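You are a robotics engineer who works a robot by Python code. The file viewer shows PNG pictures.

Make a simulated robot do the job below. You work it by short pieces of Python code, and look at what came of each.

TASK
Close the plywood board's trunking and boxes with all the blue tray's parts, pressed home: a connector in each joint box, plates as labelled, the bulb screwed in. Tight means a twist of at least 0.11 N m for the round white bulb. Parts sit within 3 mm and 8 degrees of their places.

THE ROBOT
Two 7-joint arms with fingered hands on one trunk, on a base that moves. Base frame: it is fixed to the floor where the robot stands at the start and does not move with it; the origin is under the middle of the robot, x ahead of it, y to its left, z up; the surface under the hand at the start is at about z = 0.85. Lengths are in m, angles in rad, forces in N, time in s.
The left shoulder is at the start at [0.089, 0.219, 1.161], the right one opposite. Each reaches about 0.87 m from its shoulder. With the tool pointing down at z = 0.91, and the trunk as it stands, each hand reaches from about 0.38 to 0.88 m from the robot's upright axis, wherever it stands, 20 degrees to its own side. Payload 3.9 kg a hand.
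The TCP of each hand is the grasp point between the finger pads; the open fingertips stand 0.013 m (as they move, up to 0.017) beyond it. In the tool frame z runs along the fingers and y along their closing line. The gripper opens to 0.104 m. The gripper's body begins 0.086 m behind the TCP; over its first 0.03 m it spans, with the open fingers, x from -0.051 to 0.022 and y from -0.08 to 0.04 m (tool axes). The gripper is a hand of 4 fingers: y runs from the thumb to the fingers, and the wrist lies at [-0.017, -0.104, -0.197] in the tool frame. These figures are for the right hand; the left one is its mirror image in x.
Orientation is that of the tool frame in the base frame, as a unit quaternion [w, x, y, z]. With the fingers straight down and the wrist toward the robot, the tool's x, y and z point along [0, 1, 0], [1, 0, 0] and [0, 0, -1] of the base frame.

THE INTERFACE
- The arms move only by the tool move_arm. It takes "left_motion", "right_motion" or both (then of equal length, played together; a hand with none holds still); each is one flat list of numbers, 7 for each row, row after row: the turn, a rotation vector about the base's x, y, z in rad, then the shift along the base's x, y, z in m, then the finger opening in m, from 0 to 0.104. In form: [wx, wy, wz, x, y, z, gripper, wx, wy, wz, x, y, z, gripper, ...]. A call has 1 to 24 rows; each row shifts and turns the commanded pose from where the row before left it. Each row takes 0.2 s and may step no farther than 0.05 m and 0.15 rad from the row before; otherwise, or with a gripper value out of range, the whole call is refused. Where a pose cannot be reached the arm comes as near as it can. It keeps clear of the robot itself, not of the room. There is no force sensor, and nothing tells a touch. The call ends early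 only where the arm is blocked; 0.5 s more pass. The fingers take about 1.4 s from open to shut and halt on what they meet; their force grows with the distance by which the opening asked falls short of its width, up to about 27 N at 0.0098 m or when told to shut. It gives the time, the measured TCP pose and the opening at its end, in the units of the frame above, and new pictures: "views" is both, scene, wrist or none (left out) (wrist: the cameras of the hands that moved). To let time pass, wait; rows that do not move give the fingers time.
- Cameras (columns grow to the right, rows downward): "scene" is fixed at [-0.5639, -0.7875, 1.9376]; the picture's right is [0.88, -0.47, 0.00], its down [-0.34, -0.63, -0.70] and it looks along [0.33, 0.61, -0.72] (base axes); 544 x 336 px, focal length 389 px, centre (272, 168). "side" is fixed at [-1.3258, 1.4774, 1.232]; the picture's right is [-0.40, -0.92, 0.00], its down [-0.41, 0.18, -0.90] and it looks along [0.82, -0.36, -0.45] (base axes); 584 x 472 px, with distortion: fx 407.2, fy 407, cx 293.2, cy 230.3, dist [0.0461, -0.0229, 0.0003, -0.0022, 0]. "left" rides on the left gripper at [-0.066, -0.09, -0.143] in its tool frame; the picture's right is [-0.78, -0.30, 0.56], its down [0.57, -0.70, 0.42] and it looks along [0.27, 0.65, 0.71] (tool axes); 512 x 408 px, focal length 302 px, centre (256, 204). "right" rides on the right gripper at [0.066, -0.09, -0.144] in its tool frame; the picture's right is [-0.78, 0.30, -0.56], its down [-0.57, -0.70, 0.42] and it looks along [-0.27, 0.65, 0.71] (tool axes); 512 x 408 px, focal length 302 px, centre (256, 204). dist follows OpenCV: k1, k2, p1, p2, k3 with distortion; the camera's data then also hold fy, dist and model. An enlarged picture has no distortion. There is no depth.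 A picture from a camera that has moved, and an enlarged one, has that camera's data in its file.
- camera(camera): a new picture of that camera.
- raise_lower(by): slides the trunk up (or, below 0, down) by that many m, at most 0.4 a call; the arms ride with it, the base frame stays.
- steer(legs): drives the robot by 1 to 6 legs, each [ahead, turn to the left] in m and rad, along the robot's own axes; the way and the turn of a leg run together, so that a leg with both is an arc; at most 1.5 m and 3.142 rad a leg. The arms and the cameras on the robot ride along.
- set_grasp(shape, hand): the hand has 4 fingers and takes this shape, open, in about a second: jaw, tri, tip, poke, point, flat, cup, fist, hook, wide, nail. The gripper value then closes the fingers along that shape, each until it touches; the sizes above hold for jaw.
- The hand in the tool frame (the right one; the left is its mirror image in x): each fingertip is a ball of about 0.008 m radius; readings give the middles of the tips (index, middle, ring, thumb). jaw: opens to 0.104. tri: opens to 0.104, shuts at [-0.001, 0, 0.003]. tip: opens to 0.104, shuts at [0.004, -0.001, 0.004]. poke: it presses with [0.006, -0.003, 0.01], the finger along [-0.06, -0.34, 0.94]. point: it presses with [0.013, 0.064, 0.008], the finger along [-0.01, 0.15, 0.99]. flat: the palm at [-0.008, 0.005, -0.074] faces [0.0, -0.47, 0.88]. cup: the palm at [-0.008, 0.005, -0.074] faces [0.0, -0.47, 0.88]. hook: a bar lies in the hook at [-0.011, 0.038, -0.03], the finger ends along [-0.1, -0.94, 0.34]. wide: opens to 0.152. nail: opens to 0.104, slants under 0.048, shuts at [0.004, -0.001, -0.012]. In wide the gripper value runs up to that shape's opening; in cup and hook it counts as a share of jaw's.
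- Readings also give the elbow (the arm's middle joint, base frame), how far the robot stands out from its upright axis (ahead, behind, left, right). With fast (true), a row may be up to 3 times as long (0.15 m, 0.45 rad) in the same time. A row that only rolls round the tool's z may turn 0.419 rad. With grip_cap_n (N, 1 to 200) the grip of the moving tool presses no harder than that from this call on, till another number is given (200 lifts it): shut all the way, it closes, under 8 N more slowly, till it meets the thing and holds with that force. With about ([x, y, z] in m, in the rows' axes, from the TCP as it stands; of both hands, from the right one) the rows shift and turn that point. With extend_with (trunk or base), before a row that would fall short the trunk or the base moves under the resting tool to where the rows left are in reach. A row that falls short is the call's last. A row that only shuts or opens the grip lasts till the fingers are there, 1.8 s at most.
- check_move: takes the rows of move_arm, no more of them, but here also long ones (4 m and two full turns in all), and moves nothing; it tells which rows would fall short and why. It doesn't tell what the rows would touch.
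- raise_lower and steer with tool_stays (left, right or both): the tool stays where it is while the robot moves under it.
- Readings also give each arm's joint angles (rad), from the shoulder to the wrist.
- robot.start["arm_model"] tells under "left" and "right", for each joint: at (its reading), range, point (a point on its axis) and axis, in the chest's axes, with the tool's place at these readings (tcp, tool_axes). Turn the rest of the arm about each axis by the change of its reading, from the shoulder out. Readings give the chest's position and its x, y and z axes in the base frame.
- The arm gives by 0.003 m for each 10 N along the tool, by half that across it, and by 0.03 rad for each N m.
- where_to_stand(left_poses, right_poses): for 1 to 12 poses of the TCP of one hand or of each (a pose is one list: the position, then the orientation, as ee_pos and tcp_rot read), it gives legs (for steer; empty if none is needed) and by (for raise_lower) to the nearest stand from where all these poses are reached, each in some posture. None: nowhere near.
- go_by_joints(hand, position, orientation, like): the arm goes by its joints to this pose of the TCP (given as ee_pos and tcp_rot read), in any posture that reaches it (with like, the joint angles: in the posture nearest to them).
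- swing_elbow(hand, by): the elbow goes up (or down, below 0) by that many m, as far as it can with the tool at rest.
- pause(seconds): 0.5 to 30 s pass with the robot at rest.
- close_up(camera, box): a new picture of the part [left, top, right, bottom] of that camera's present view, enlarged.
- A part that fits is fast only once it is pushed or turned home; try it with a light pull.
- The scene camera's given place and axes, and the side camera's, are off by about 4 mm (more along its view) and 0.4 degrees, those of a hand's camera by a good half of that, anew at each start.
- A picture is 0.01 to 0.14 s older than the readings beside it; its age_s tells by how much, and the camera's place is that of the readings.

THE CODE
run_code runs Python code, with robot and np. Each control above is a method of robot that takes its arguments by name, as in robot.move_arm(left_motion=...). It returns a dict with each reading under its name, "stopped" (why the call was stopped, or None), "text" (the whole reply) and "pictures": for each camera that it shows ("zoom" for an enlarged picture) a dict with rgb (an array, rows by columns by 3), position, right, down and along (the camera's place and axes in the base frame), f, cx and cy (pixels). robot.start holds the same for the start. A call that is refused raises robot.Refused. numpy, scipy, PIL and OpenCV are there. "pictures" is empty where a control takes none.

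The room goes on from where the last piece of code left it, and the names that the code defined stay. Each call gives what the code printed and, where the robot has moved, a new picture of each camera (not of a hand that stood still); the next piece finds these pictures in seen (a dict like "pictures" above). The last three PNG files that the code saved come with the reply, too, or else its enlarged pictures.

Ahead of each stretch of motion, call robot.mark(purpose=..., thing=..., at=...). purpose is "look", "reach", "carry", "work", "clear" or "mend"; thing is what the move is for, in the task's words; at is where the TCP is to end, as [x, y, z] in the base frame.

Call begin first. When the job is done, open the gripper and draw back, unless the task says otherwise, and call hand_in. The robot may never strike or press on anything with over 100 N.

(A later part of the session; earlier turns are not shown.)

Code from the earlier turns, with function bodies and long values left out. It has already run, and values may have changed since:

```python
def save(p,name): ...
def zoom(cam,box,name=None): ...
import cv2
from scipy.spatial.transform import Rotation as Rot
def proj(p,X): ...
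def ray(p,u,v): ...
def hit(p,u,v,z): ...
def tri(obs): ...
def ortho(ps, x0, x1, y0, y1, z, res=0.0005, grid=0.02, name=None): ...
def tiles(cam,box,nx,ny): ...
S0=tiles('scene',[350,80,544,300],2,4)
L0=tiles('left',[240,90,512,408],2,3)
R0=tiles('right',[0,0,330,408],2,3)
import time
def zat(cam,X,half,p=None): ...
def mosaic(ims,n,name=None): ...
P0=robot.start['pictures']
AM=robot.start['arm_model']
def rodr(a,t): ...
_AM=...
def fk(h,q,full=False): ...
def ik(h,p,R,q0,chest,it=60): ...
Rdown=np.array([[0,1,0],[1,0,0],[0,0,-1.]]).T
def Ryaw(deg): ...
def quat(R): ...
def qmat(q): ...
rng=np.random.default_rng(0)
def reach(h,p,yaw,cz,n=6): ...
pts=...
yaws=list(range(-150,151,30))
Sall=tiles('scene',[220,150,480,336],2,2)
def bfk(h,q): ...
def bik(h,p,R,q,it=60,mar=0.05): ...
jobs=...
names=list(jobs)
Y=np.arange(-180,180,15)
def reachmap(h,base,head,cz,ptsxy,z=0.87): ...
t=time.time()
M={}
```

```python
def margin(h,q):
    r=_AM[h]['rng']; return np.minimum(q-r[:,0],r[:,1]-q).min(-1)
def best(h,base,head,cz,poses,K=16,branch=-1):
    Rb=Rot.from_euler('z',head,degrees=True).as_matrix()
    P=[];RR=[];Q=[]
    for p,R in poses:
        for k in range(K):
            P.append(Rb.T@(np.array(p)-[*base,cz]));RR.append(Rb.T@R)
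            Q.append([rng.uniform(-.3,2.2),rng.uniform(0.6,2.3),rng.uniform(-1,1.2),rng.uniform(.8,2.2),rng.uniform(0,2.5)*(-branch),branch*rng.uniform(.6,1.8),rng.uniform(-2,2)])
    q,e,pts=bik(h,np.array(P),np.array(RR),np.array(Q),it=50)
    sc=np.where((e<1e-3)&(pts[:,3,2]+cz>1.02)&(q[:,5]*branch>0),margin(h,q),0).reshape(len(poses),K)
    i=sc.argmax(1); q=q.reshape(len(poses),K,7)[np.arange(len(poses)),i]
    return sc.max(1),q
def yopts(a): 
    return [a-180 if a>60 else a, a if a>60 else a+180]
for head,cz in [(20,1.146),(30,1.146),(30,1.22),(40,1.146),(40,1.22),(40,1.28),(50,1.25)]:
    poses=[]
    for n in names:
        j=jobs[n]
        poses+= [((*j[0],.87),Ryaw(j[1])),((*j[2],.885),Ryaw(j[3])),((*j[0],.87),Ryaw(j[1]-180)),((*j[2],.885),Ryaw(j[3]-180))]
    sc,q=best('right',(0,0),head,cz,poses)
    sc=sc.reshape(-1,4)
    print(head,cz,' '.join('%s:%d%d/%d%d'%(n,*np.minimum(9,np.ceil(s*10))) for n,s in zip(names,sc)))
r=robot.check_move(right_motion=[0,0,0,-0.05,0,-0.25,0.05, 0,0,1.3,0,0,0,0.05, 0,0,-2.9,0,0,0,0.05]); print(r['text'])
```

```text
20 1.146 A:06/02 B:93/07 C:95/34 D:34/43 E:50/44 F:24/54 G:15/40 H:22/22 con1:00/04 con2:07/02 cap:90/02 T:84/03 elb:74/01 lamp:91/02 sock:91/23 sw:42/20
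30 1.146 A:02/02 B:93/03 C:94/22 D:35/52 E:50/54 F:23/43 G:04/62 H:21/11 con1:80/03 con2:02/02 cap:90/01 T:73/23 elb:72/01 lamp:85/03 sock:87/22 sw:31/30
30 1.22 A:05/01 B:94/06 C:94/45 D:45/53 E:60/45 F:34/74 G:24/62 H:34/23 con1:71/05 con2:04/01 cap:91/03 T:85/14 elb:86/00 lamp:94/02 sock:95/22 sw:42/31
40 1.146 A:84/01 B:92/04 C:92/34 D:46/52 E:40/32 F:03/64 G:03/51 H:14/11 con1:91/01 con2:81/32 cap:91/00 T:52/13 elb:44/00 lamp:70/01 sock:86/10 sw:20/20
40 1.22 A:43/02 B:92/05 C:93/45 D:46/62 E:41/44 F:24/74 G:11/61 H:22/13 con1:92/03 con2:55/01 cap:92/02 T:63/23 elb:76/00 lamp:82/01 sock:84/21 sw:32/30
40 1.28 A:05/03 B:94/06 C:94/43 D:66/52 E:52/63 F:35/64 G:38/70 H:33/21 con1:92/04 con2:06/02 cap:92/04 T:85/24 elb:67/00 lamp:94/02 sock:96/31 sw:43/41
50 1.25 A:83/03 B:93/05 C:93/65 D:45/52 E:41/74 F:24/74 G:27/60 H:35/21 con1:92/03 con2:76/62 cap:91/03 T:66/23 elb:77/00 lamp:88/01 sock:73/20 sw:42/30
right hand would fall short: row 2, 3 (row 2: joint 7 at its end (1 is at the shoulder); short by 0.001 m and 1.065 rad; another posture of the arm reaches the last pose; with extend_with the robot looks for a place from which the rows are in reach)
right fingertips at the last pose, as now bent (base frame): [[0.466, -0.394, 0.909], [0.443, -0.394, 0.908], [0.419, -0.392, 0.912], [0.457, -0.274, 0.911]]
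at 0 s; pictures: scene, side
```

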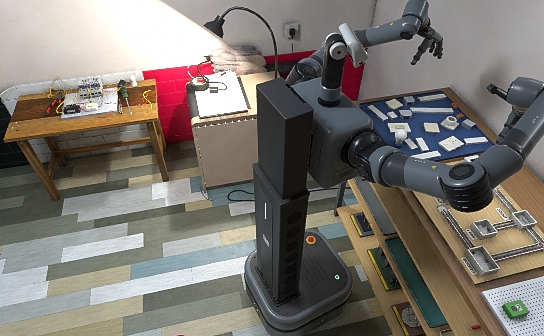

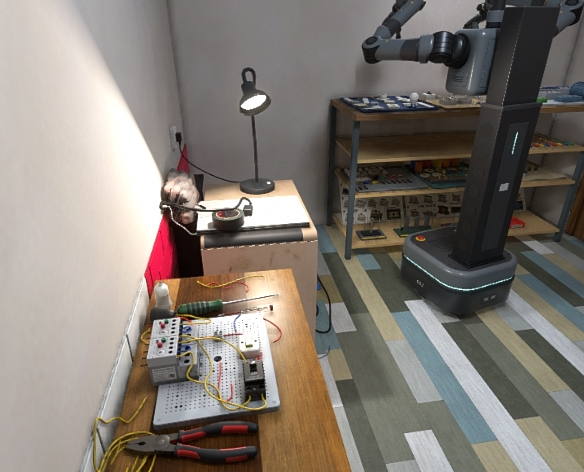

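```python
def bik2(h,p,R,q,it=80,gain=0.15):
    m=_AM[h];lo,hi=m['rng'][:,0],m['rng'][:,1];q=np.clip(q.copy(),lo+.02,hi-.02)
    for k in range(it):
        pp,RR,pts,axs=bfk(h,q)
        e=np.c_[p-pp,0.3*Rot.from_matrix(R@RR.transpose(0,2,1)).as_rotvec()]
        J=np.concatenate([np.cross(axs,pp[:,None]-pts),0.3*axs],2).transpose(0,2,1)
        g=np.exp(-(q-lo)/0.25)-np.exp(-(hi-q)/0.25)
        w=1/(1+8*np.abs(g))
        Jw=J*w[:,None,:]
        Pi=w[:,:,None]*(Jw.transpose(0,2,1)@np.linalg.inv(Jw@Jw.transpose(0,2,1)+3e-5*np.eye(6)))
        dq=(Pi@e[...,None])[...,0]
        if k<it-10:
            n=np.linalg.svd(J)[2][:,-1]
            dq+=gain*n*np.clip((n*g).sum(1)*3,-1,1)[:,None]
        dq*=np.minimum(1,0.3/(np.abs(dq).max(1)+1e-12))[:,None]
        q=np.clip(q+dq,lo+.005,hi-.005)
    return q,np.linalg.norm(e,axis=1),pts
def best(h,base,head,cz,poses,K=5,branch=-1):
    Rb=Rot.from_euler('z',head,degrees=True).as_matrix()
    P=[];RR=[];Q=[]
    for p,R in poses:
        for k in range(K):
            P.append(Rb.T@(np.array(p)-[*base,cz]));RR.append(Rb.T@R)
            Q.append([rng.uniform(0,1.6),rng.uniform(1,2.),rng.uniform(-.5,.8),rng.uniform(1,2.),rng.uniform(0.5,2.2)*(-branch),branch*rng.uniform(.8,1.5),rng.uniform(-2,2)])
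    q,e,pts=bik2(h,np.array(P),np.array(RR),np.array(Q),it=60)
    sc=np.where((e<1e-3)&(pts[:,3,2]+cz>1.02)&(q[:,5]*branch>0),margin(h,q),0).reshape(len(poses),K)
    i=sc.argmax(1); q=q.reshape(len(poses),K,7)[np.arange(len(poses)),i]
    return sc.max(1),q
t=time.time()
poses=[]
for n in names:
    j=jobs[n]
    poses+= [((*j[0],.87),Ryaw(j[1])),((*j[2],.885),Ryaw(j[3])),((*j[0],.87),Ryaw(j[1]-180)),((*j[2],.885),Ryaw(j[3]-180))]
for head,cz in [(25,1.2),(35,1.146),(35,1.22),(35,1.3),(45,1.22),(45,1.3),(45,1.36),(55,1.3)]:
    sc,q=best('right',(0,0),head,cz,poses)
    sc=sc.reshape(-1,4)
    print(head,cz,' '.join('%s:%d%d/%d%d'%(n,*np.minimum(9,np.ceil(s*10))) for n,s in zip(names,sc)))
    if (head,cz)==(45,1.3): qq=q.reshape(-1,4,7)
for n,a in zip(names,qq): print(n,np.round(a[0],1),np.round(a[1],1))
print(time.time()-t)
```

```text
25 1.2 A:06/02 B:94/03 C:95/43 D:60/53 E:60/55 F:24/74 G:23/61 H:23/21 con1:50/04 con2:00/01 cap:90/02 T:84/03 elb:70/00 lamp:90/02 sock:90/21 sw:42/31
35 1.146 A:40/01 B:92/01 C:93/31 D:40/53 E:50/52 F:10/53 G:00/51 H:10/01 con1:81/02 con2:60/01 cap:91/00 T:01/23 elb:61/01 lamp:70/00 sock:80/21 sw:20/00
35 1.22 A:05/03 B:93/00 C:94/32 D:53/63 E:61/53 F:24/64 G:10/60 H:20/24 con1:91/02 con2:00/01 cap:92/01 T:70/24 elb:60/00 lamp:90/02 sock:92/12 sw:32/40
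35 1.3 A:05/03 B:95/06 C:95/43 D:57/62 E:62/65 F:56/74 G:48/70 H:43/22 con1:52/05 con2:07/00 cap:91/04 T:96/14 elb:89/00 lamp:95/03 sock:93/32 sw:53/32
45 1.22 A:84/03 B:92/03 C:93/30 D:40/62 E:51/62 F:10/74 G:10/50 H:20/21 con1:92/03 con2:80/41 cap:92/00 T:62/23 elb:60/00 lamp:80/01 sock:80/10 sw:22/40
45 1.3 A:05/02 B:94/06 C:94/36 D:56/72 E:61/73 F:46/74 G:38/70 H:34/31 con1:92/02 con2:07/00 cap:91/03 T:86/14 elb:78/00 lamp:93/02 sock:94/30 sw:43/02
45 1.36 A:05/03 B:90/06 C:95/06 D:66/71 E:71/73 F:67/84 G:58/80 H:53/31 con1:62/04 con2:07/00 cap:91/03 T:96/23 elb:89/00 lamp:94/02 sock:94/43 sw:74/42
55 1.3 A:74/02 B:90/06 C:94/35 D:56/71 E:52/72 F:45/84 G:38/60 H:30/21 con1:92/01 con2:47/50 cap:91/01 T:76/33 elb:78/00 lamp:90/01 sock:74/20 sw:54/41
A [ 1.1  0.6 -0.6  0.2  1.6 -0.9 -1.1] [-0.7  0.4  0.9  1.8  1.5 -1.5 -1.4]
B [ 0.3  0.9 -0.3  1.4  1.  -0.8 -0.2] [-0.8  0.9  1.   0.7  1.8 -1.7 -2.2]
C [-0.1  1.2 -0.   1.2  1.8 -0.9 -1. ] [-0.8  0.7  1.   1.3  1.6 -1.6 -1.8]
D [ 0.7  1.  -1.4  2.   0.3 -1.5  2.1] [-0.5  0.2  1.   1.9  0.5 -1.1  0. ]
E [ 0.6  1.  -1.2  1.9  0.4 -1.5  2.1] [ 1.1 -0.   2.5  2.4 -0.1 -1.4 -1.5]
F [-0.5  0.3 -0.1  2.1 -0.4 -1.4  1.3] [-0.6  0.2  0.6  2.   0.2 -1.1  0.5]
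G [-0.6  0.4 -0.2  2.2 -0.4 -1.3  1.2] [-0.3  0.3  1.5  1.5  0.6 -1.2 -0.5]
H [-0.7  0.4  0.4  2.2  1.1 -1.2 -0.9] [-0.4  1.9 -1.8  2.  -1.1 -1.2 -2.7]
con1 [ 0.9  1.  -1.3  0.9  0.8 -0.9  1.7] [ 0.9  0.   2.4  2.3 -0.  -1.5 -1.4]
con2 [ 0.9  0.8 -0.3  0.2  1.6 -1.2 -1.6] [-0.5  0.2  1.2  1.7  0.7 -1.1 -0.2]
cap [ 0.1  0.9 -0.2  1.3  0.5 -0.9  0.9] [ 0.7 -0.1  2.5  2.4  0.3 -1.7 -1.3]
T [ 0.   0.5 -0.1  1.8  0.6 -1.1 -0.2] [-0.5  0.1  0.8  2.   0.3 -1.1  0.3]
elb [ 0.9  0.8 -1.3  1.3  0.6 -1.3  2. ] [-0.3  0.5  1.6  1.3  0.7 -1.2 -0.6]
lamp [-0.   0.6  0.1  1.6  0.3 -1.   0.5] [-0.5 -0.2  1.4  2.1  0.7 -1.2 -0.4]
sock [-0.3  1.   0.2  1.6  1.6 -1.1 -1.1] [-0.3 -0.1  2.   1.8  0.8 -1.5 -0.9]
sw [-0.2  1.3 -0.6  2.1  0.4 -0.5  0.7] [-0.8  0.2  0.7  2.2  1.3 -1.5 -1.2]
7.310815095901489
at 0 s; pictures: none, as the robot has not moved
```

```python
poses=[]
for n in names:
    j=jobs[n]
    poses+= [((*j[0],.87),Ryaw(j[1])),((*j[0],.94),Ryaw(j[1])),((*j[2],.885),Ryaw(j[3])),((*j[2],.94),Ryaw(j[3]))]
for base,head,cz in [((0,0),45,1.26),((0,0),48,1.28),((0,0),50,1.26),((0,0),50,1.3),((0,0),52,1.28),((0.02,0.02),48,1.3),((0.02,0.02),45,1.33)]:
    sc,q=best('right',base,head,cz,poses,K=6)
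    sc=sc.reshape(-1,4)
    print(base,head,cz,' '.join('%s:%d%d/%d%d'%(n,*np.minimum(9,np.ceil(s*10))) for n,s in zip(names,sc)))
```

```text
(0, 0) 45 1.26 A:59/44 B:99/32 C:99/43 D:54/00 E:54/10 F:31/02 G:20/87 H:21/00 con1:98/22 con2:58/00 cap:99/13 T:76/00 elb:66/87 lamp:97/00 sock:87/50 sw:32/21
(0, 0) 48 1.28 A:69/44 B:99/32 C:99/43 D:53/65 E:54/11 F:42/54 G:31/87 H:31/00 con1:98/22 con2:48/77 cap:99/11 T:76/54 elb:76/87 lamp:97/00 sock:87/04 sw:53/32
(0, 0) 50 1.26 A:89/44 B:99/32 C:98/33 D:43/00 E:53/11 F:31/61 G:20/86 H:21/00 con1:98/22 con2:78/00 cap:99/00 T:65/60 elb:66/87 lamp:87/00 sock:87/00 sw:42/21
(0, 0) 50 1.3 A:49/44 B:99/02 C:99/43 D:54/66 E:64/10 F:42/65 G:31/87 H:32/00 con1:99/22 con2:08/77 cap:99/11 T:76/56 elb:76/87 lamp:98/00 sock:87/44 sw:53/32
(0, 0) 52 1.28 A:79/44 B:99/02 C:98/33 D:53/56 E:53/12 F:32/55 G:21/87 H:31/00 con1:99/22 con2:68/77 cap:99/00 T:75/55 elb:76/87 lamp:87/00 sock:77/44 sw:32/32
(0.02, 0.02) 48 1.3 A:89/44 B:99/02 C:99/43 D:53/56 E:54/11 F:42/54 G:31/87 H:32/00 con1:99/22 con2:78/77 cap:99/21 T:75/55 elb:86/87 lamp:97/04 sock:87/44 sw:43/32
(0.02, 0.02) 45 1.33 A:49/54 B:99/03 C:99/44 D:54/66 E:64/11 F:53/65 G:42/88 H:42/33 con1:99/22 con2:09/77 cap:99/20 T:86/65 elb:76/98 lamp:98/44 sock:98/44 sw:64/43
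at 0 s; pictures: none, as the robot has not moved
```

```python
def best(h,base,head,cz,poses,K=8,branch=-1,ret=False):
    Rb=Rot.from_euler('z',head,degrees=True).as_matrix()
    P=[];RR=[];Q=[]
    for p,R in poses:
        for k in range(K):
            P.append(Rb.T@(np.array(p)-[*base,cz]));RR.append(Rb.T@R)
            Q.append([rng.uniform(-.8,1.),rng.uniform(0.2,1.6),rng.uniform(-.8,1.2),rng.uniform(1,2.2),rng.uniform(-.5,2.)*(-branch),branch*rng.uniform(.8,1.5),rng.uniform(-2,2)])
    q,e,pts=bik2(h,np.array(P),np.array(RR),np.array(Q),it=60)
    sc=np.where((e<1e-3)&(pts[:,3,2]+cz>1.0)&(q[:,5]*branch>0)&(np.abs(q[:,2])<2.0)&(pts[:,3,1]<-0.2),margin(h,q),0).reshape(len(poses),K)
    i=sc.argmax(1); ar=np.arange(len(poses)); q=q.reshape(len(poses),K,7)[ar,i]
    if ret: return sc.max(1),q,pts[:,3].reshape(len(poses),K,3)[ar,i]
    return sc.max(1),q
near=[('E',(.43,-.24),-13),('E+',(.43,-.24),167),('H',(.335,-.4),-13),('H-',(.335,-.4),-193),('J1',(.42,-.29),-13),('J1_77',(.42,-.29),77),('J1_-103',(.42,-.29),-103),('cap',(.35,-.32),-13),('cap77',(.35,-.32),77),('lamp',(.42,-.445),-13),('sw77',(.45,-.195),77),('sock',(.31,-.53),-13),('B',(.435,-.56),77),('Hpick',(.49,-.09),78),('Gpick',(.495,-.005),-5),('Fpick',(.537,-.03),-21)]
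poses=[]
for n,p,y in near: poses+=[((*p,.885),Ryaw(y)),((*p,.94),Ryaw(y))]
print([n[0] for n in near])
for head in [-10,10,30,48]:
  for cz in [1.2,1.3,1.4]:
    sc,q=best('right',(0,0),head,cz,poses)
    print(head,cz,' '.join('%s:%d%d'%(n[0],*np.minimum(9,np.ceil(s*10))) for n,s in zip(near,sc.reshape(-1,2))))
```

```text
['E', 'E+', 'H', 'H-', 'J1', 'J1_77', 'J1_-103', 'cap', 'cap77', 'lamp', 'sw77', 'sock', 'B', 'Hpick', 'Gpick', 'Fpick']
-10 1.2 E:21 E+:54 H:10 H-:54 J1:21 J1_77:55 J1_-103:00 cap:00 cap77:33 lamp:43 sw77:54 sock:52 B:65 Hpick:66 Gpick:65 Fpick:56
-10 1.3 E:53 E+:65 H:32 H-:65 J1:43 J1_77:76 J1_-103:11 cap:31 cap77:54 lamp:65 sw77:76 sock:64 B:66 Hpick:87 Gpick:86 Fpick:76
-10 1.4 E:86 E+:66 H:65 H-:56 J1:76 J1_77:98 J1_-103:31 cap:64 cap77:86 lamp:97 sw77:98 sock:87 B:06 Hpick:99 Gpick:78 Fpick:77
10 1.2 E:00 E+:54 H:00 H-:42 J1:00 J1_77:33 J1_-103:00 cap:00 cap77:22 lamp:01 sw77:32 sock:00 B:65 Hpick:43 Gpick:32 Fpick:43
10 1.3 E:31 E+:66 H:21 H-:65 J1:31 J1_77:54 J1_-103:11 cap:20 cap77:43 lamp:43 sw77:53 sock:43 B:66 Hpick:64 Gpick:65 Fpick:65
10 1.4 E:64 E+:77 H:43 H-:56 J1:64 J1_77:86 J1_-103:31 cap:54 cap77:65 lamp:76 sw77:76 sock:66 B:56 Hpick:87 Gpick:87 Fpick:76
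30 1.2 E:00 E+:43 H:00 H-:10 J1:00 J1_77:32 J1_-103:00 cap:00 cap77:22 lamp:00 sw77:21 sock:00 B:32 Hpick:21 Gpick:10 Fpick:21
30 1.3 E:20 E+:65 H:00 H-:21 J1:20 J1_77:43 J1_-103:11 cap:00 cap77:32 lamp:43 sw77:32 sock:44 B:54 Hpick:43 Gpick:43 Fpick:54
30 1.4 E:33 E+:86 H:00 H-:43 J1:33 J1_77:55 J1_-103:32 cap:01 cap77:44 lamp:55 sw77:64 sock:54 B:06 Hpick:65 Gpick:75 Fpick:86
48 1.2 E:00 E+:21 H:05 H-:00 J1:02 J1_77:33 J1_-103:00 cap:30 cap77:22 lamp:02 sw77:11 sock:00 B:21 Hpick:10 Gpick:00 Fpick:10
48 1.3 E:01 E+:42 H:00 H-:10 J1:00 J1_77:43 J1_-103:00 cap:00 cap77:00 lamp:64 sw77:32 sock:44 B:33 Hpick:32 Gpick:31 Fpick:43
48 1.4 E:00 E+:53 H:00 H-:21 J1:10 J1_77:44 J1_-103:43 cap:00 cap77:43 lamp:03 sw77:44 sock:44 B:00 Hpick:54 Gpick:64 Fpick:75
at 0 s; pictures: none, as the robot has not moved
```

```python
import pickle
VIEWS=[]   # every stored view: dict(cam, tag, tcp, R, pics)
ST=dict(robot.start)
def upd(r):
    for k in r:
        if k not in('pictures','text'): ST[k]=r[k]
    return r
def store(cam,tag,pics):
    v=dict(cam=cam,tag=tag,pics=pics,tcp=np.array(ST.get(cam+'_ee_pos',[0,0,0])),R=qmat(ST.get(cam+'_tcp_rot',[1,0,0,0])))
    VIEWS.append(v); return v
store('scene','start',S0);store('left','start',L0);store('right','start',R0)
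S0b=tiles('scene',[420,185,544,295],2,2); VIEWS[0]['pics']=S0+S0b
robot.mark(purpose='reach',thing='trunking cover',at=[0.49,-0.09,0.87])
r=upd(robot.raise_lower(by=0.2)); print(r['text'])
```

```text
time: 2.7
left_ee_pos: [0.5718, 0.1131, 1.3716]
left_tcp_rot: [0.0, 0.707, 0.707, 0.0]
left_finger_gap: 0.1037
left_shape: jaw
left_fingertips: [[-0.0123, 0.0596, 0.0029], [0.011, 0.06, 0.0042], [0.0349, 0.0593, -0.0003], [-0.0001, -0.0605, 0.0012]]
left_joint angles: [1.243, 0.866, -0.559, 1.984, 1.049, -1.902, 1.056]
left_elbow: [0.336, 0.3683, 1.3515]
right_ee_pos: [0.504, -0.3349, 1.361]
right_tcp_rot: [0.0, 0.707, 0.708, 0.0]
right_finger_gap: 0.1036
right_shape: jaw
right_fingertips: [[0.0117, 0.0588, 0.0027], [-0.0107, 0.06, 0.0041], [-0.0352, 0.0603, -0.0001], [-0.0002, -0.0597, 0.0017]]
right_joint angles: [0.244, 2.039, 0.073, 1.766, -1.227, 1.154, -2.836]
right_elbow: [0.0918, -0.4782, 1.4857]
trunk travel left (down, up): [-0.8, 0.14]
robot x, y, heading: [-0.0003, 0.0027, -0.005]
stands out: [0.649, 0.235, 0.447, 0.552]
chest position: [-0.0001, 0.0007, 1.3467]
chest axes: [[1.0, 0.0, 0.0002], [0.0, 1.0, 0.0], [-0.0002, 0.0, 1.0]]
at 3 s; pictures: scene, right, left, side, 054_zoom.png, 055_zoom.png, 056_zoom.png
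```

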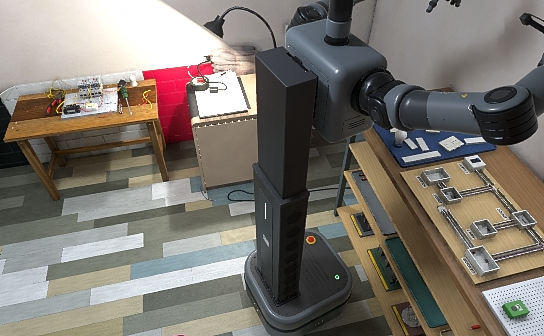

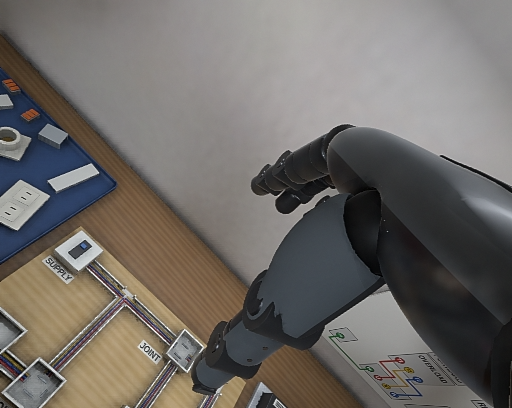

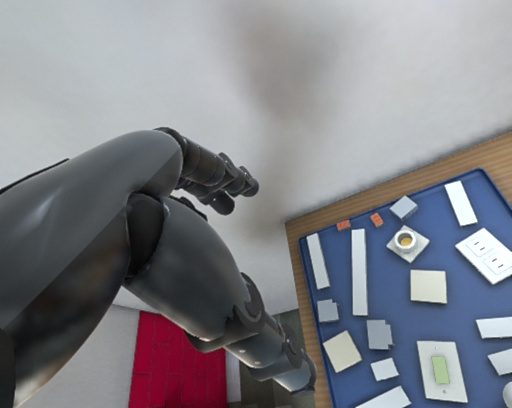

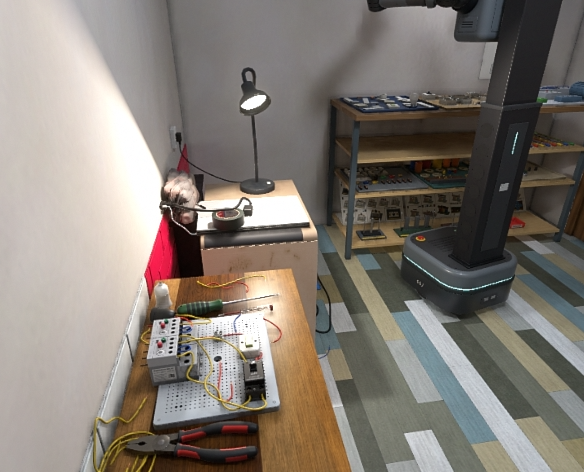

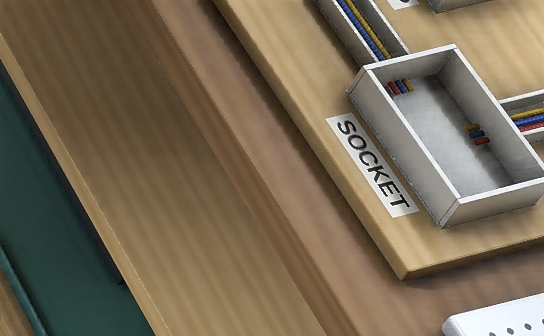

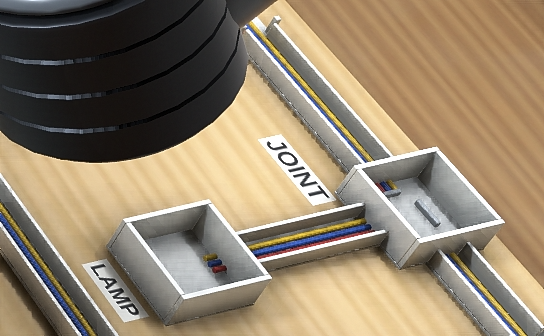

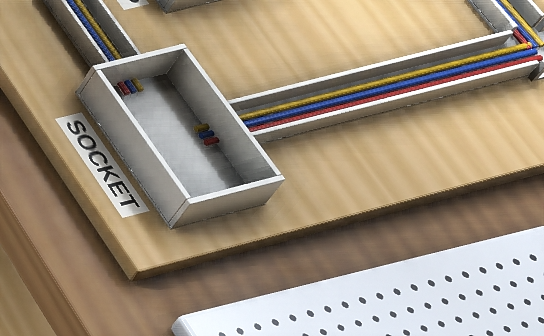

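```python
S1=tiles('scene',[384,125,544,290],2,3); store('scene','up',S1)
L1=tiles('left',[290,160,512,408],3,4); store('left','up',L1)
R1=tiles('right',[0,70,240,408],3,5); store('right','up',R1)
C=robot.camera(camera='right')['pictures']['right']
ortho(S1,0.24,0.68,-0.64,-0.1,0.875,res=0.0005,grid=0.05,name='a.png')
mosaic([zat('right',X,42,C) for X in [(0.59,-0.33,0.87),(0.42,-0.29,0.87),(0.555,-0.47,0.87),(0.45,-0.22,0.87)]],2,'b.png')
mosaic([zat('scene',X,22,P0['scene']) for X in [(0.59,-0.33,0.87),(0.42,-0.27,0.87),(0.35,-0.33,0.87),(0.53,-0.55,0.87)]],2,'c.png');
```

```text
at 3 s; pictures: a.png, b.png, c.png
```

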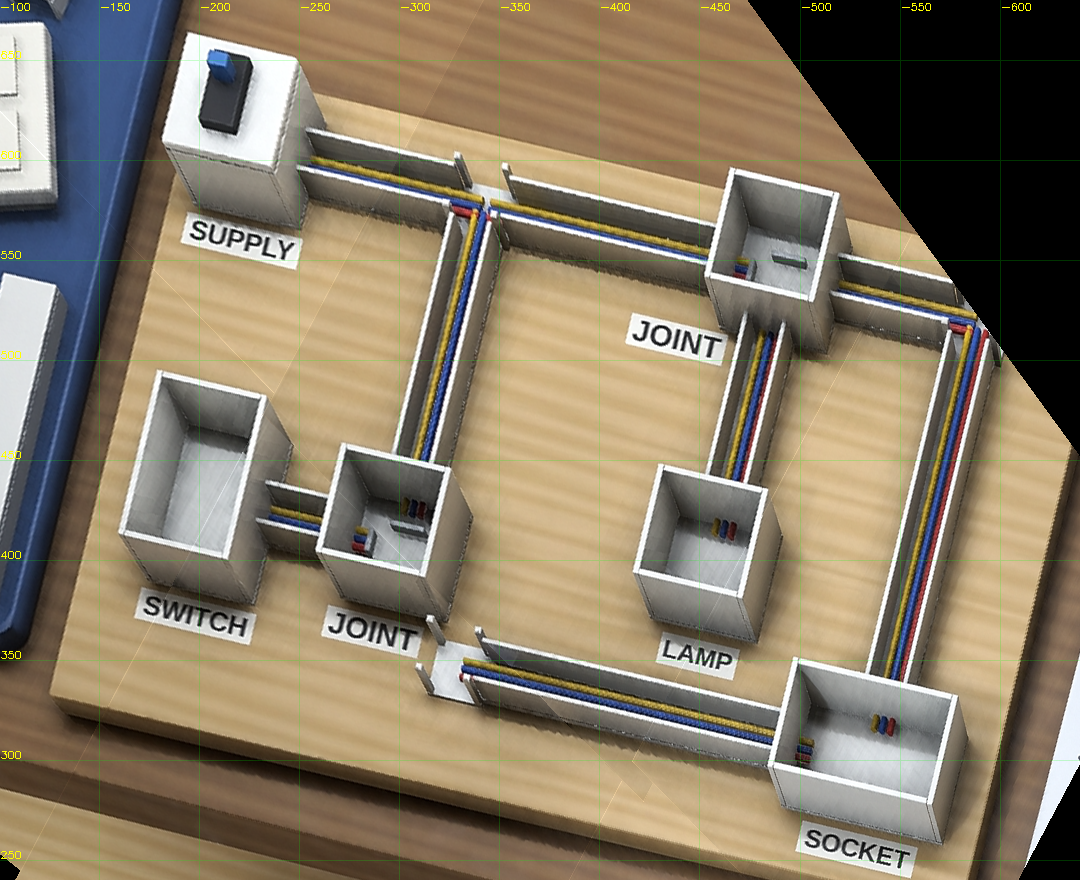

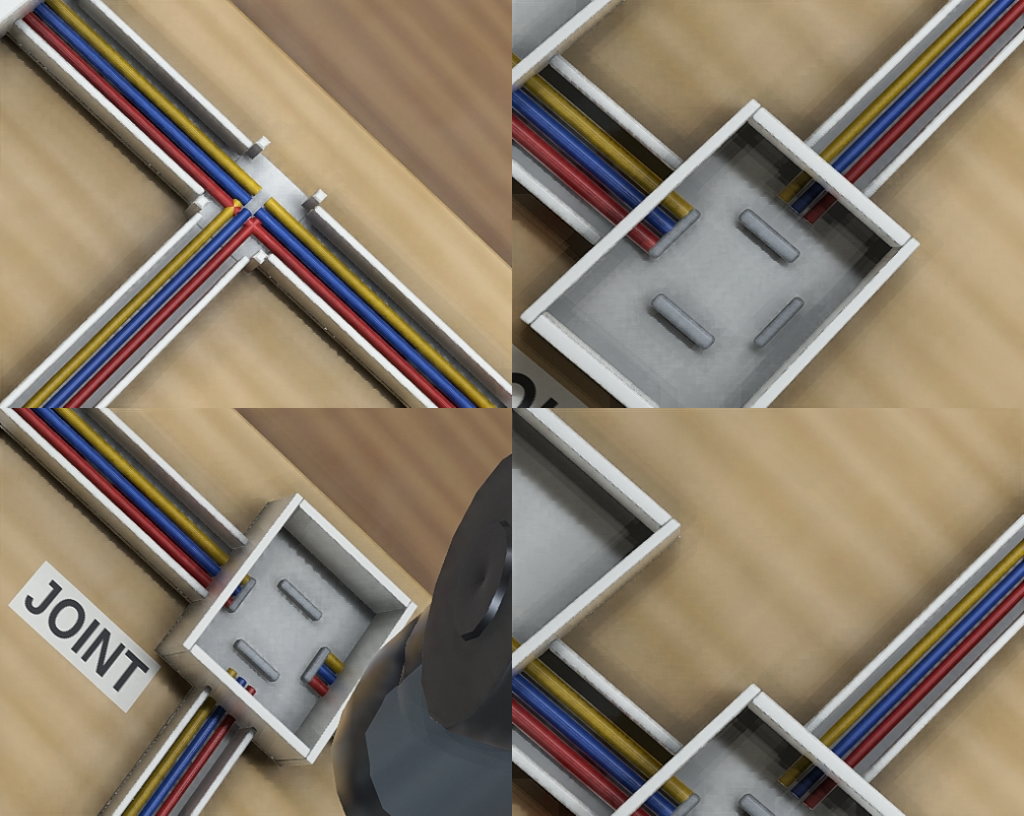

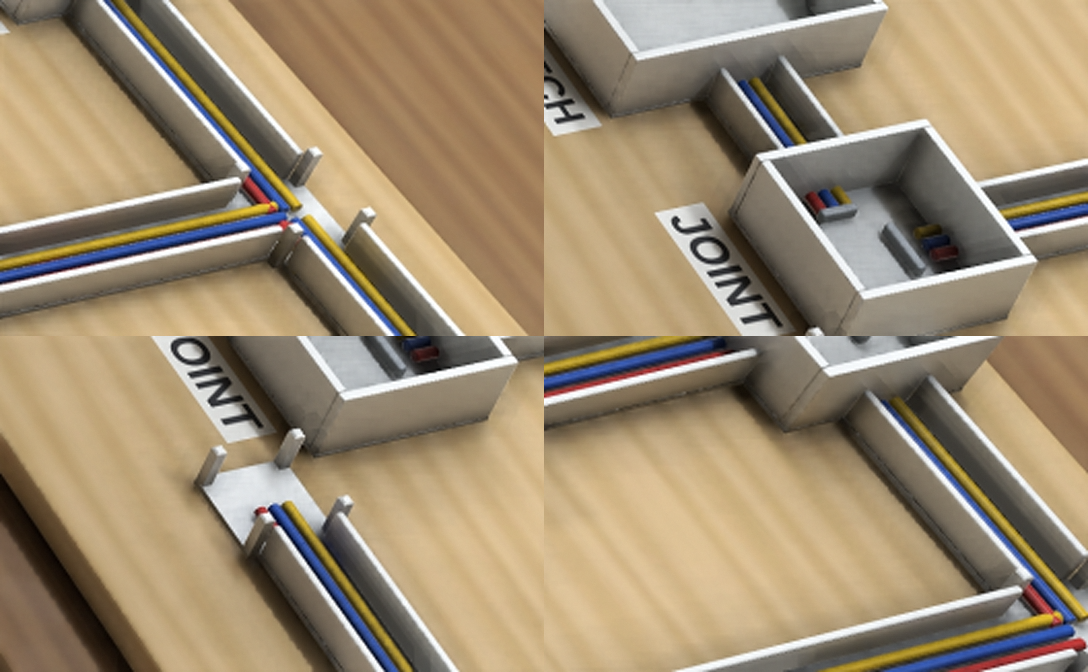

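```python
def tri_pts(obs):
    A=np.zeros((3,3));b=np.zeros(3)
    for c,X in obs:
        d=np.array(X)-c;d/=np.linalg.norm(d);M=np.eye(3)-np.outer(d,d);A+=M;b+=M@c
    return np.linalg.solve(A,b)
cs=S0[0]['position'];cr=R0[0]['position'];cl=L0[0]['position']
print(tri_pts([(cs,(.458,-.271,.875)),(cr,(.454,-.268,.865))]),tri_pts([(cs,(.447,-.325,.875)),(cr,(.442,-.325,.865))]))
print(tri_pts([(cs,(.664,-.194,.875)),(cr,(.668,-.187,.865))]))
print('socket plate',tri_pts([(cr,(.686,-.048,.865)),(cl,(.685,-.050,.865))]), 'conn',tri_pts([(cr,(.833,.047,.865)),(cl,(.832,.042,.865))]))
TH=np.radians(-13.0); BO=np.array([0.42,-0.29])
def b2w(u,v,z=None,th=None,bo=None):
    th=TH if th is None else th; bo=BO if bo is None else bo
    x=bo[0]+np.cos(th)*u-np.sin(th)*v; y=bo[1]+np.sin(th)*u+np.cos(th)*v
    return np.array([x,y]) if z is None else np.array([x,y,z])
def w2b(X):
    d=np.asarray(X)[:2]-BO; return np.array([np.cos(TH)*d[0]+np.sin(TH)*d[1],-np.sin(TH)*d[0]+np.cos(TH)*d[1]])
def orthof(ps,c,yaw,hu,hv,z,res=0.0002,grid=0.01,name=None,off=(0,0)):
    # frame at c with yaw (rad): up=+u, left=+v ; covers off+-hu, off+-hv
    if isinstance(ps,dict): ps=[ps]
    H=int(round(2*hu/res));W=int(round(2*hv/res))
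    us=off[0]+hu-(np.arange(H)+.5)*res; vs=off[1]+hv-(np.arange(W)+.5)*res
    U,V=np.meshgrid(us,vs,indexing='ij')
    X=np.stack([c[0]+np.cos(yaw)*U-np.sin(yaw)*V,c[1]+np.sin(yaw)*U+np.cos(yaw)*V,np.full((H,W),z)],-1)
    out=np.zeros((H,W,3),np.uint8)
    for p in sorted(ps,key=lambda p:p['f']):
        uv=proj(p,X).astype(np.float32)-0.5
        h,w=p['rgb'].shape[:2]
        m=(uv[...,0]>=0)&(uv[...,0]<=w-1)&(uv[...,1]>=0)&(uv[...,1]<=h-1)&((X-p['position'])@p['along']>0)
        if not m.any(): continue
        im=cv2.remap(p['rgb'],uv[...,0],uv[...,1],cv2.INTER_CUBIC,borderMode=cv2.BORDER_REPLICATE)
        out[m]=im[m]
    if grid:
        o=out.copy()
        gu=np.arange(np.ceil(us[-1]/grid)*grid,us[0],grid);gv=np.arange(np.ceil(vs[-1]/grid)*grid,vs[0],grid)
        for x in gu: r=int(round((us[0]-x)/res)); cv2.line(o,(0,r),(W,r),(0,255,0),1)
        for y in gv: cc=int(round((vs[0]-y)/res)); cv2.line(o,(cc,0),(cc,H),(0,255,0),1)
        out=cv2.addWeighted(out,0.75,o,0.25,0)
        for x in gu: r=int(round((us[0]-x)/res)); cv2.putText(out,'%.0f'%(x*1000),(0,r-2),0,0.35,(255,0,0),1)
        for y in gv: cc=int(round((vs[0]-y)/res)); cv2.putText(out,'%.0f'%(y*1000),(cc+1,10),0,0.35,(255,0,0),1)
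    if name: save(out,name)
    return out
orthof(S1,BO,TH,0.17,0.24,0.886,res=0.0004,grid=0.02,name='a.png',off=(0.07,-0.09))
orthof(R1,BO,TH,0.17,0.24,0.886,res=0.0004,grid=0.02,name='b.png',off=(0.07,-0.09))
orthof(R0,BO,TH,0.17,0.24,0.886,res=0.0004,grid=0.02,name='c.png',off=(0.07,-0.09));
```

```text
[ 0.45414004 -0.27016781  0.87765612] [ 0.44230712 -0.3249663   0.87852621]
[ 0.66561042 -0.19038241  0.87200509]
socket plate [ 0.68395584 -0.04944921  0.86788583] conn [0.82656143 0.04208243 0.87188337]
at 3 s; pictures: a.png, b.png, c.png
```

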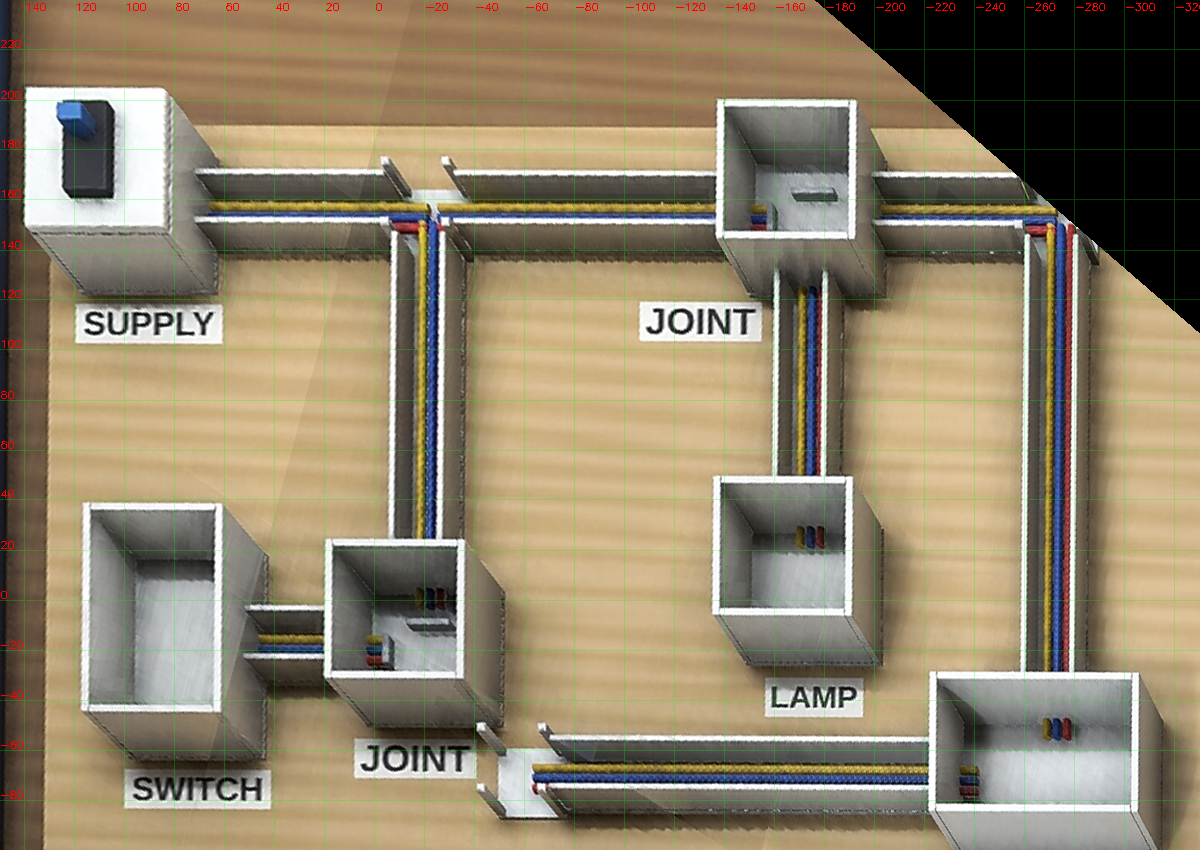

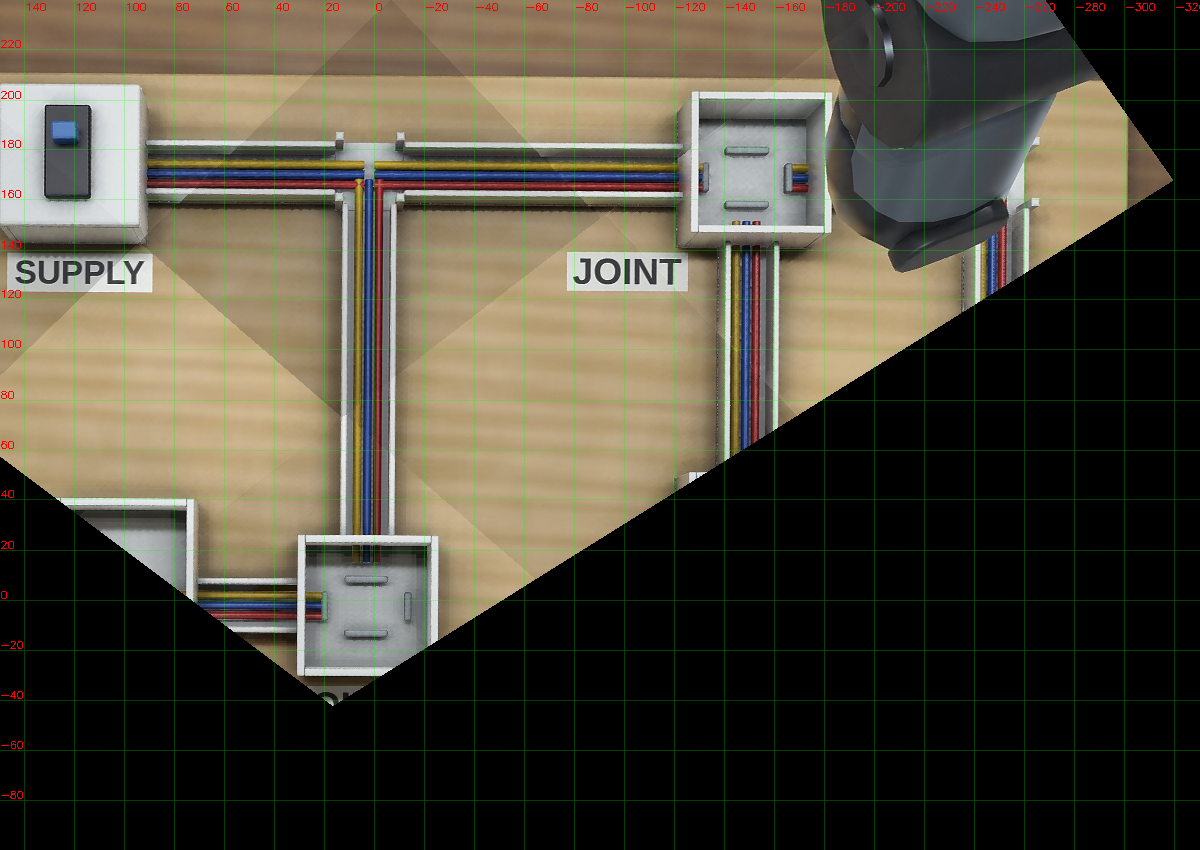

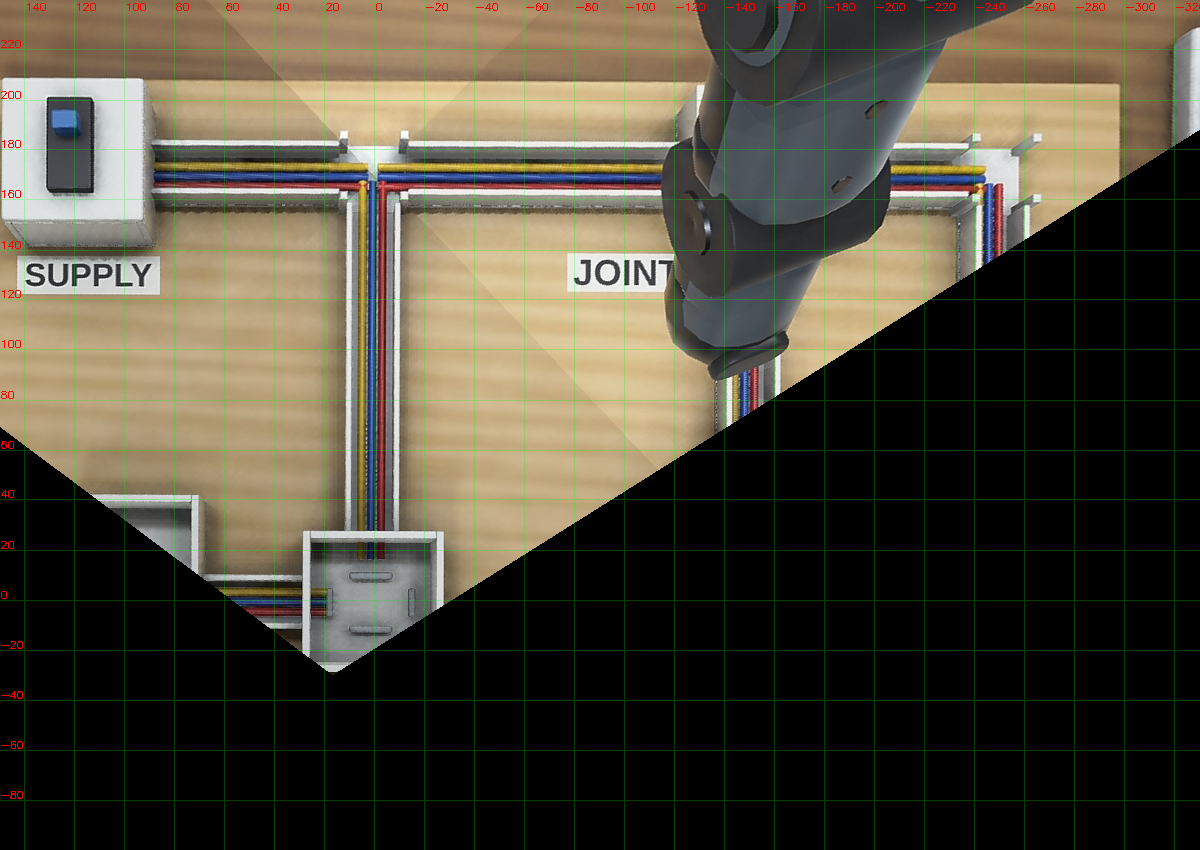

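```python
lib=r'''
import numpy as np, cv2
from scipy.optimize import least_squares
from scipy.sparse import lil_matrix
from scipy.ndimage import gaussian_filter1d
def cam_corr(p,cc):
    # cc: list of 6-vectors (shift, turn) in the camera's own axes
    A=np.c_[p['right'],p['down'],p['along']]; U,_,Vt=np.linalg.svd(A); A=U@Vt
    c=np.sum(cc,0); q=dict(p)
    q['position']=p['position']+A@c[:3]; A=A@Rot.from_rotvec(c[3:]).as_matrix()
    q['right'],q['down'],q['along']=A.T
    return q
MOUNT={k:np.zeros(6) for k in('scene','left','right','side')}
def cpics(v,noise=True):
    return [cam_corr(p,[MOUNT[v['cam']],v.get('d',np.zeros(6))*noise]) for p in v['pics']]
def sample(ps,X,ch):
    # X: (n,m,3); picks the best picture that holds all of X
    best=None
    for p in sorted(ps,key=lambda p:-p['f']):
        if ((X-p['position'])@p['along']).min()<0.02: continue
        uv=proj(p,X)-0.5;h,w=p['rgb'].shape[:2]
        if uv[...,0].min()>=0 and uv[...,0].max()<=w-1 and uv[...,1].min()>=0 and uv[...,1].max()<=h-1:
            uv=uv.astype(np.float32)
            im=cv2.remap(p['rgb'],uv[...,0],uv[...,1],cv2.INTER_LINEAR).astype(float)
            return im@np.array(ch),p
    return None,None
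def peak(g,i):
    if i<=0 or i>=len(g)-1: return float(i)
    d=g[i-1]-2*g[i]+g[i+1]
    return i+(0.5*(g[i-1]-g[i+1])/d if d<0 else 0)
def measure(ps,seg,rng_,occ=None,chunk=0.012):
    P0,P1,kind,w,n=seg[:5]; ch=seg[5] if len(seg)>5 else (0.1,0.2,0.7)
    L=np.linalg.norm(P1-P0);t=(P1-P0)/L;k=max(1,int(round(L/chunk)));out=[]
    c=ps[0]['position']
    for i in range(k):
        M=P0+t*L*(i+.5)/k
        if occ is not None and occ(c,M): continue
        st=0.00008; hw=rng_+w/2+0.0015
        s=np.arange(-hw,hw,st); a=np.linspace(-.4,.4,13)*L/k
        X=M+a[:,None,None]*t+s[None,:,None]*n
        im,p=sample(ps,X,ch)
        if im is None: continue
        px=np.linalg.norm(M-c)/p['f']
        pr=gaussian_filter1d(np.median(im,0),max(1.,0.6*px/st)); g=np.gradient(pr)/st*max(px,0.00012)
        if kind=='strip':
            h=w/2/st; idx=np.arange(len(s)); gs=gaussian_filter1d(g,0.0002/st)
            sc=np.sqrt(np.clip(np.interp(idx-h,idx,gs),0,None)*np.clip(-np.interp(idx+h,idx,gs),0,None))*(pr/255)**2
            sc[np.abs(s)>rng_]=0; j=sc.argmax()
            if sc[j]<0.8 or pr[j]<140: continue
            r=int(0.0006/st); a0=int(j-h); b0=int(j+h)
            i1=a0-r+g[a0-r:a0+r+1].argmax(); i2=b0-r+(-g[b0-r:b0+r+1]).argmax()
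            e1,e2=peak(g,i1),peak(-g,i2)
            if abs((e2-e1)*st-w)>0.0007: continue
            off=s[0]+st*(e1+e2)/2; wid=(e2-e1)*st
        else:
            gg=g*(1 if kind=='in' else -1) if kind!='any' else np.abs(g)
            g2=gg*np.exp(-0.5*(s/rng_)**2); g2[np.abs(s)>rng_]=0; j=g2.argmax()
            if gg[j]<2.0 or gg[j]<gg[j-1] or gg[j]<gg[j+1]: continue
            off=s[0]+st*peak(gg,j); wid=0
        Q=M+off*n-p['position']
        out.append((np.array([Q@p['right'],Q@p['down'],Q@p['along']])/np.linalg.norm(Q),off,wid,px,M))
    return out
def rect(c,yaw,L,W,z,kind='in',w=0,m=0.002,ch=(0.6,0.3,0.1)):
    e=np.array([np.cos(yaw),np.sin(yaw),0]);f=np.array([-e[1],e[0],0]);c=np.array([c[0],c[1],z])
    return [(c+e*L/2-f*(W/2-m),c+e*L/2+f*(W/2-m),kind,w,-e,ch),(c-e*L/2-f*(W/2-m),c-e*L/2+f*(W/2-m),kind,w,e,ch),
            (c+f*W/2-e*(L/2-m),c+f*W/2+e*(L/2-m),kind,w,-f,ch),(c-f*W/2-e*(L/2-m),c-f*W/2+e*(L/2-m),kind,w,f,ch)]
'''
exec(lib)
B=dict(bx=0.420,by=-0.290,th=np.radians(-13.0),zb=0.886,zt=0.874,uT=0.171,vSup=0.119,vJ2=-0.147,vC=-0.247,uL=0.020,vSw=0.098,uS=-0.058,vE=-0.038,sq=0.0532,lg=0.081,tw=0.0195)
def board(B):
    bo=np.array([B['bx'],B['by']]);th=B['th'];W=lambda u,v,z:b2w(u,v,z,th,bo)
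    eu=np.array([np.cos(th),np.sin(th),0]);ev=np.array([-eu[1],eu[0],0]);S={};ch=(0.1,0.2,0.7)
    bx={'J1':(0,0,B['sq'],B['sq']),'J2':(B['uT'],B['vJ2'],B['sq'],B['sq']),'La':(B['uL'],B['vJ2'],B['sq'],B['sq']),'Sw':(0,B['vSw'],B['lg'],B['sq']),'So':(B['uS'],B['vC'],B['sq'],B['lg'])}
    for k,(u,v,L,Wd) in bx.items():
        for i,s in enumerate(rect(W(u,v,0),th,L,Wd,B['zb'],'strip',0.0028,0.005,ch)): S[k+str(i)]=s
    h=0.032;g=0.018
    tr={'F':((B['uT'],g),(B['uT'],B['vSup']-h)),'D':((B['uT'],-g),(B['uT'],B['vJ2']+h)),'G':((B['uT'],B['vJ2']-h),(B['uT'],B['vC']+g)),'B':((B['uT']-g,B['vC']),(B['uS']+h,B['vC'])),
        'H':((B['uS'],B['vE']-g),(B['uS'],B['vC']+h+.014)),'A':((B['uT']-g,0),(h,0)),'E':((0,h),(0,B['vSw']-h)),'C':((B['uT']-h,B['vJ2']),(B['uL']+h,B['vJ2']))}
    for k,(a,b) in tr.items():
        n=eu if a[0]==b[0] else ev
        for i,s in enumerate((1,-1)): S['t'+k+str(i)]=(W(*a,B['zt'])+s*n*B['tw']/2,W(*b,B['zt'])+s*n*B['tw']/2,'strip',0.0021,n,ch)
    return S
def boxes(B):
    return [(0,0,.056,.056),(B['uT'],B['vJ2'],.056,.056),(B['uL'],B['vJ2'],.056,.056),(0,B['vSw'],.084,.056),(B['uS'],B['vC'],.056,.084),(B['uT'],B['vSup'],.06,.06)]
def occ_board(c,M):
    if M[2]>B['zb']-0.002: return False
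    for f in (0.3,0.6,1.0,1.3):
        X=M+(c-M)*f*(B['zb']-M[2])/(c[2]-M[2]); u,v=w2b(X)
        for bu,bv,L,W in boxes(B):
            if abs(u-bu)<L/2+.003 and abs(v-bv)<W/2+.003: return True
    return False
SEL=[v for v in VIEWS if v['cam']=='right' or (v['cam']=='scene' and v['tag']=='up')]
# rough start for the scene camera, from the offsets seen in the rectified pictures
sv=[v for v in SEL if v['cam']=='scene'][0]
pairs=[((-3.5,-8),(0,0)),((172.5,-165),(171,-147)),((22,-163.5),(20,-147)),((-3,89),(0,98)),((-57,-264),(-58,-247))]
p0=sv['pics'][0]
def res(d):
    q=cam_corr(p0,[d]); return np.r_[np.concatenate([(proj(q,b2w(b[0]/1e3,b[1]/1e3,.886))-proj(p0,b2w(a[0]/1e3,a[1]/1e3,.886)))/2 for a,b in pairs]),d[:3]/.005,d[3:]/.007]
s=least_squares(res,np.zeros(6)); print(s.x,np.round(s.fun,1))
```

```text
[ 5.30798799e-03 -1.64236593e-03  2.47282410e-02  6.53411036e-03
  9.48503559e-05  3.31878692e-03] [ 4.3  3.  -1.8 -2.8 -2.4 -1.   2.4  2.  -1.6 -0.8  1.1 -0.3  4.9  0.9
  0.   0.5]
at 3 s; pictures: none, as the robot has not moved
```

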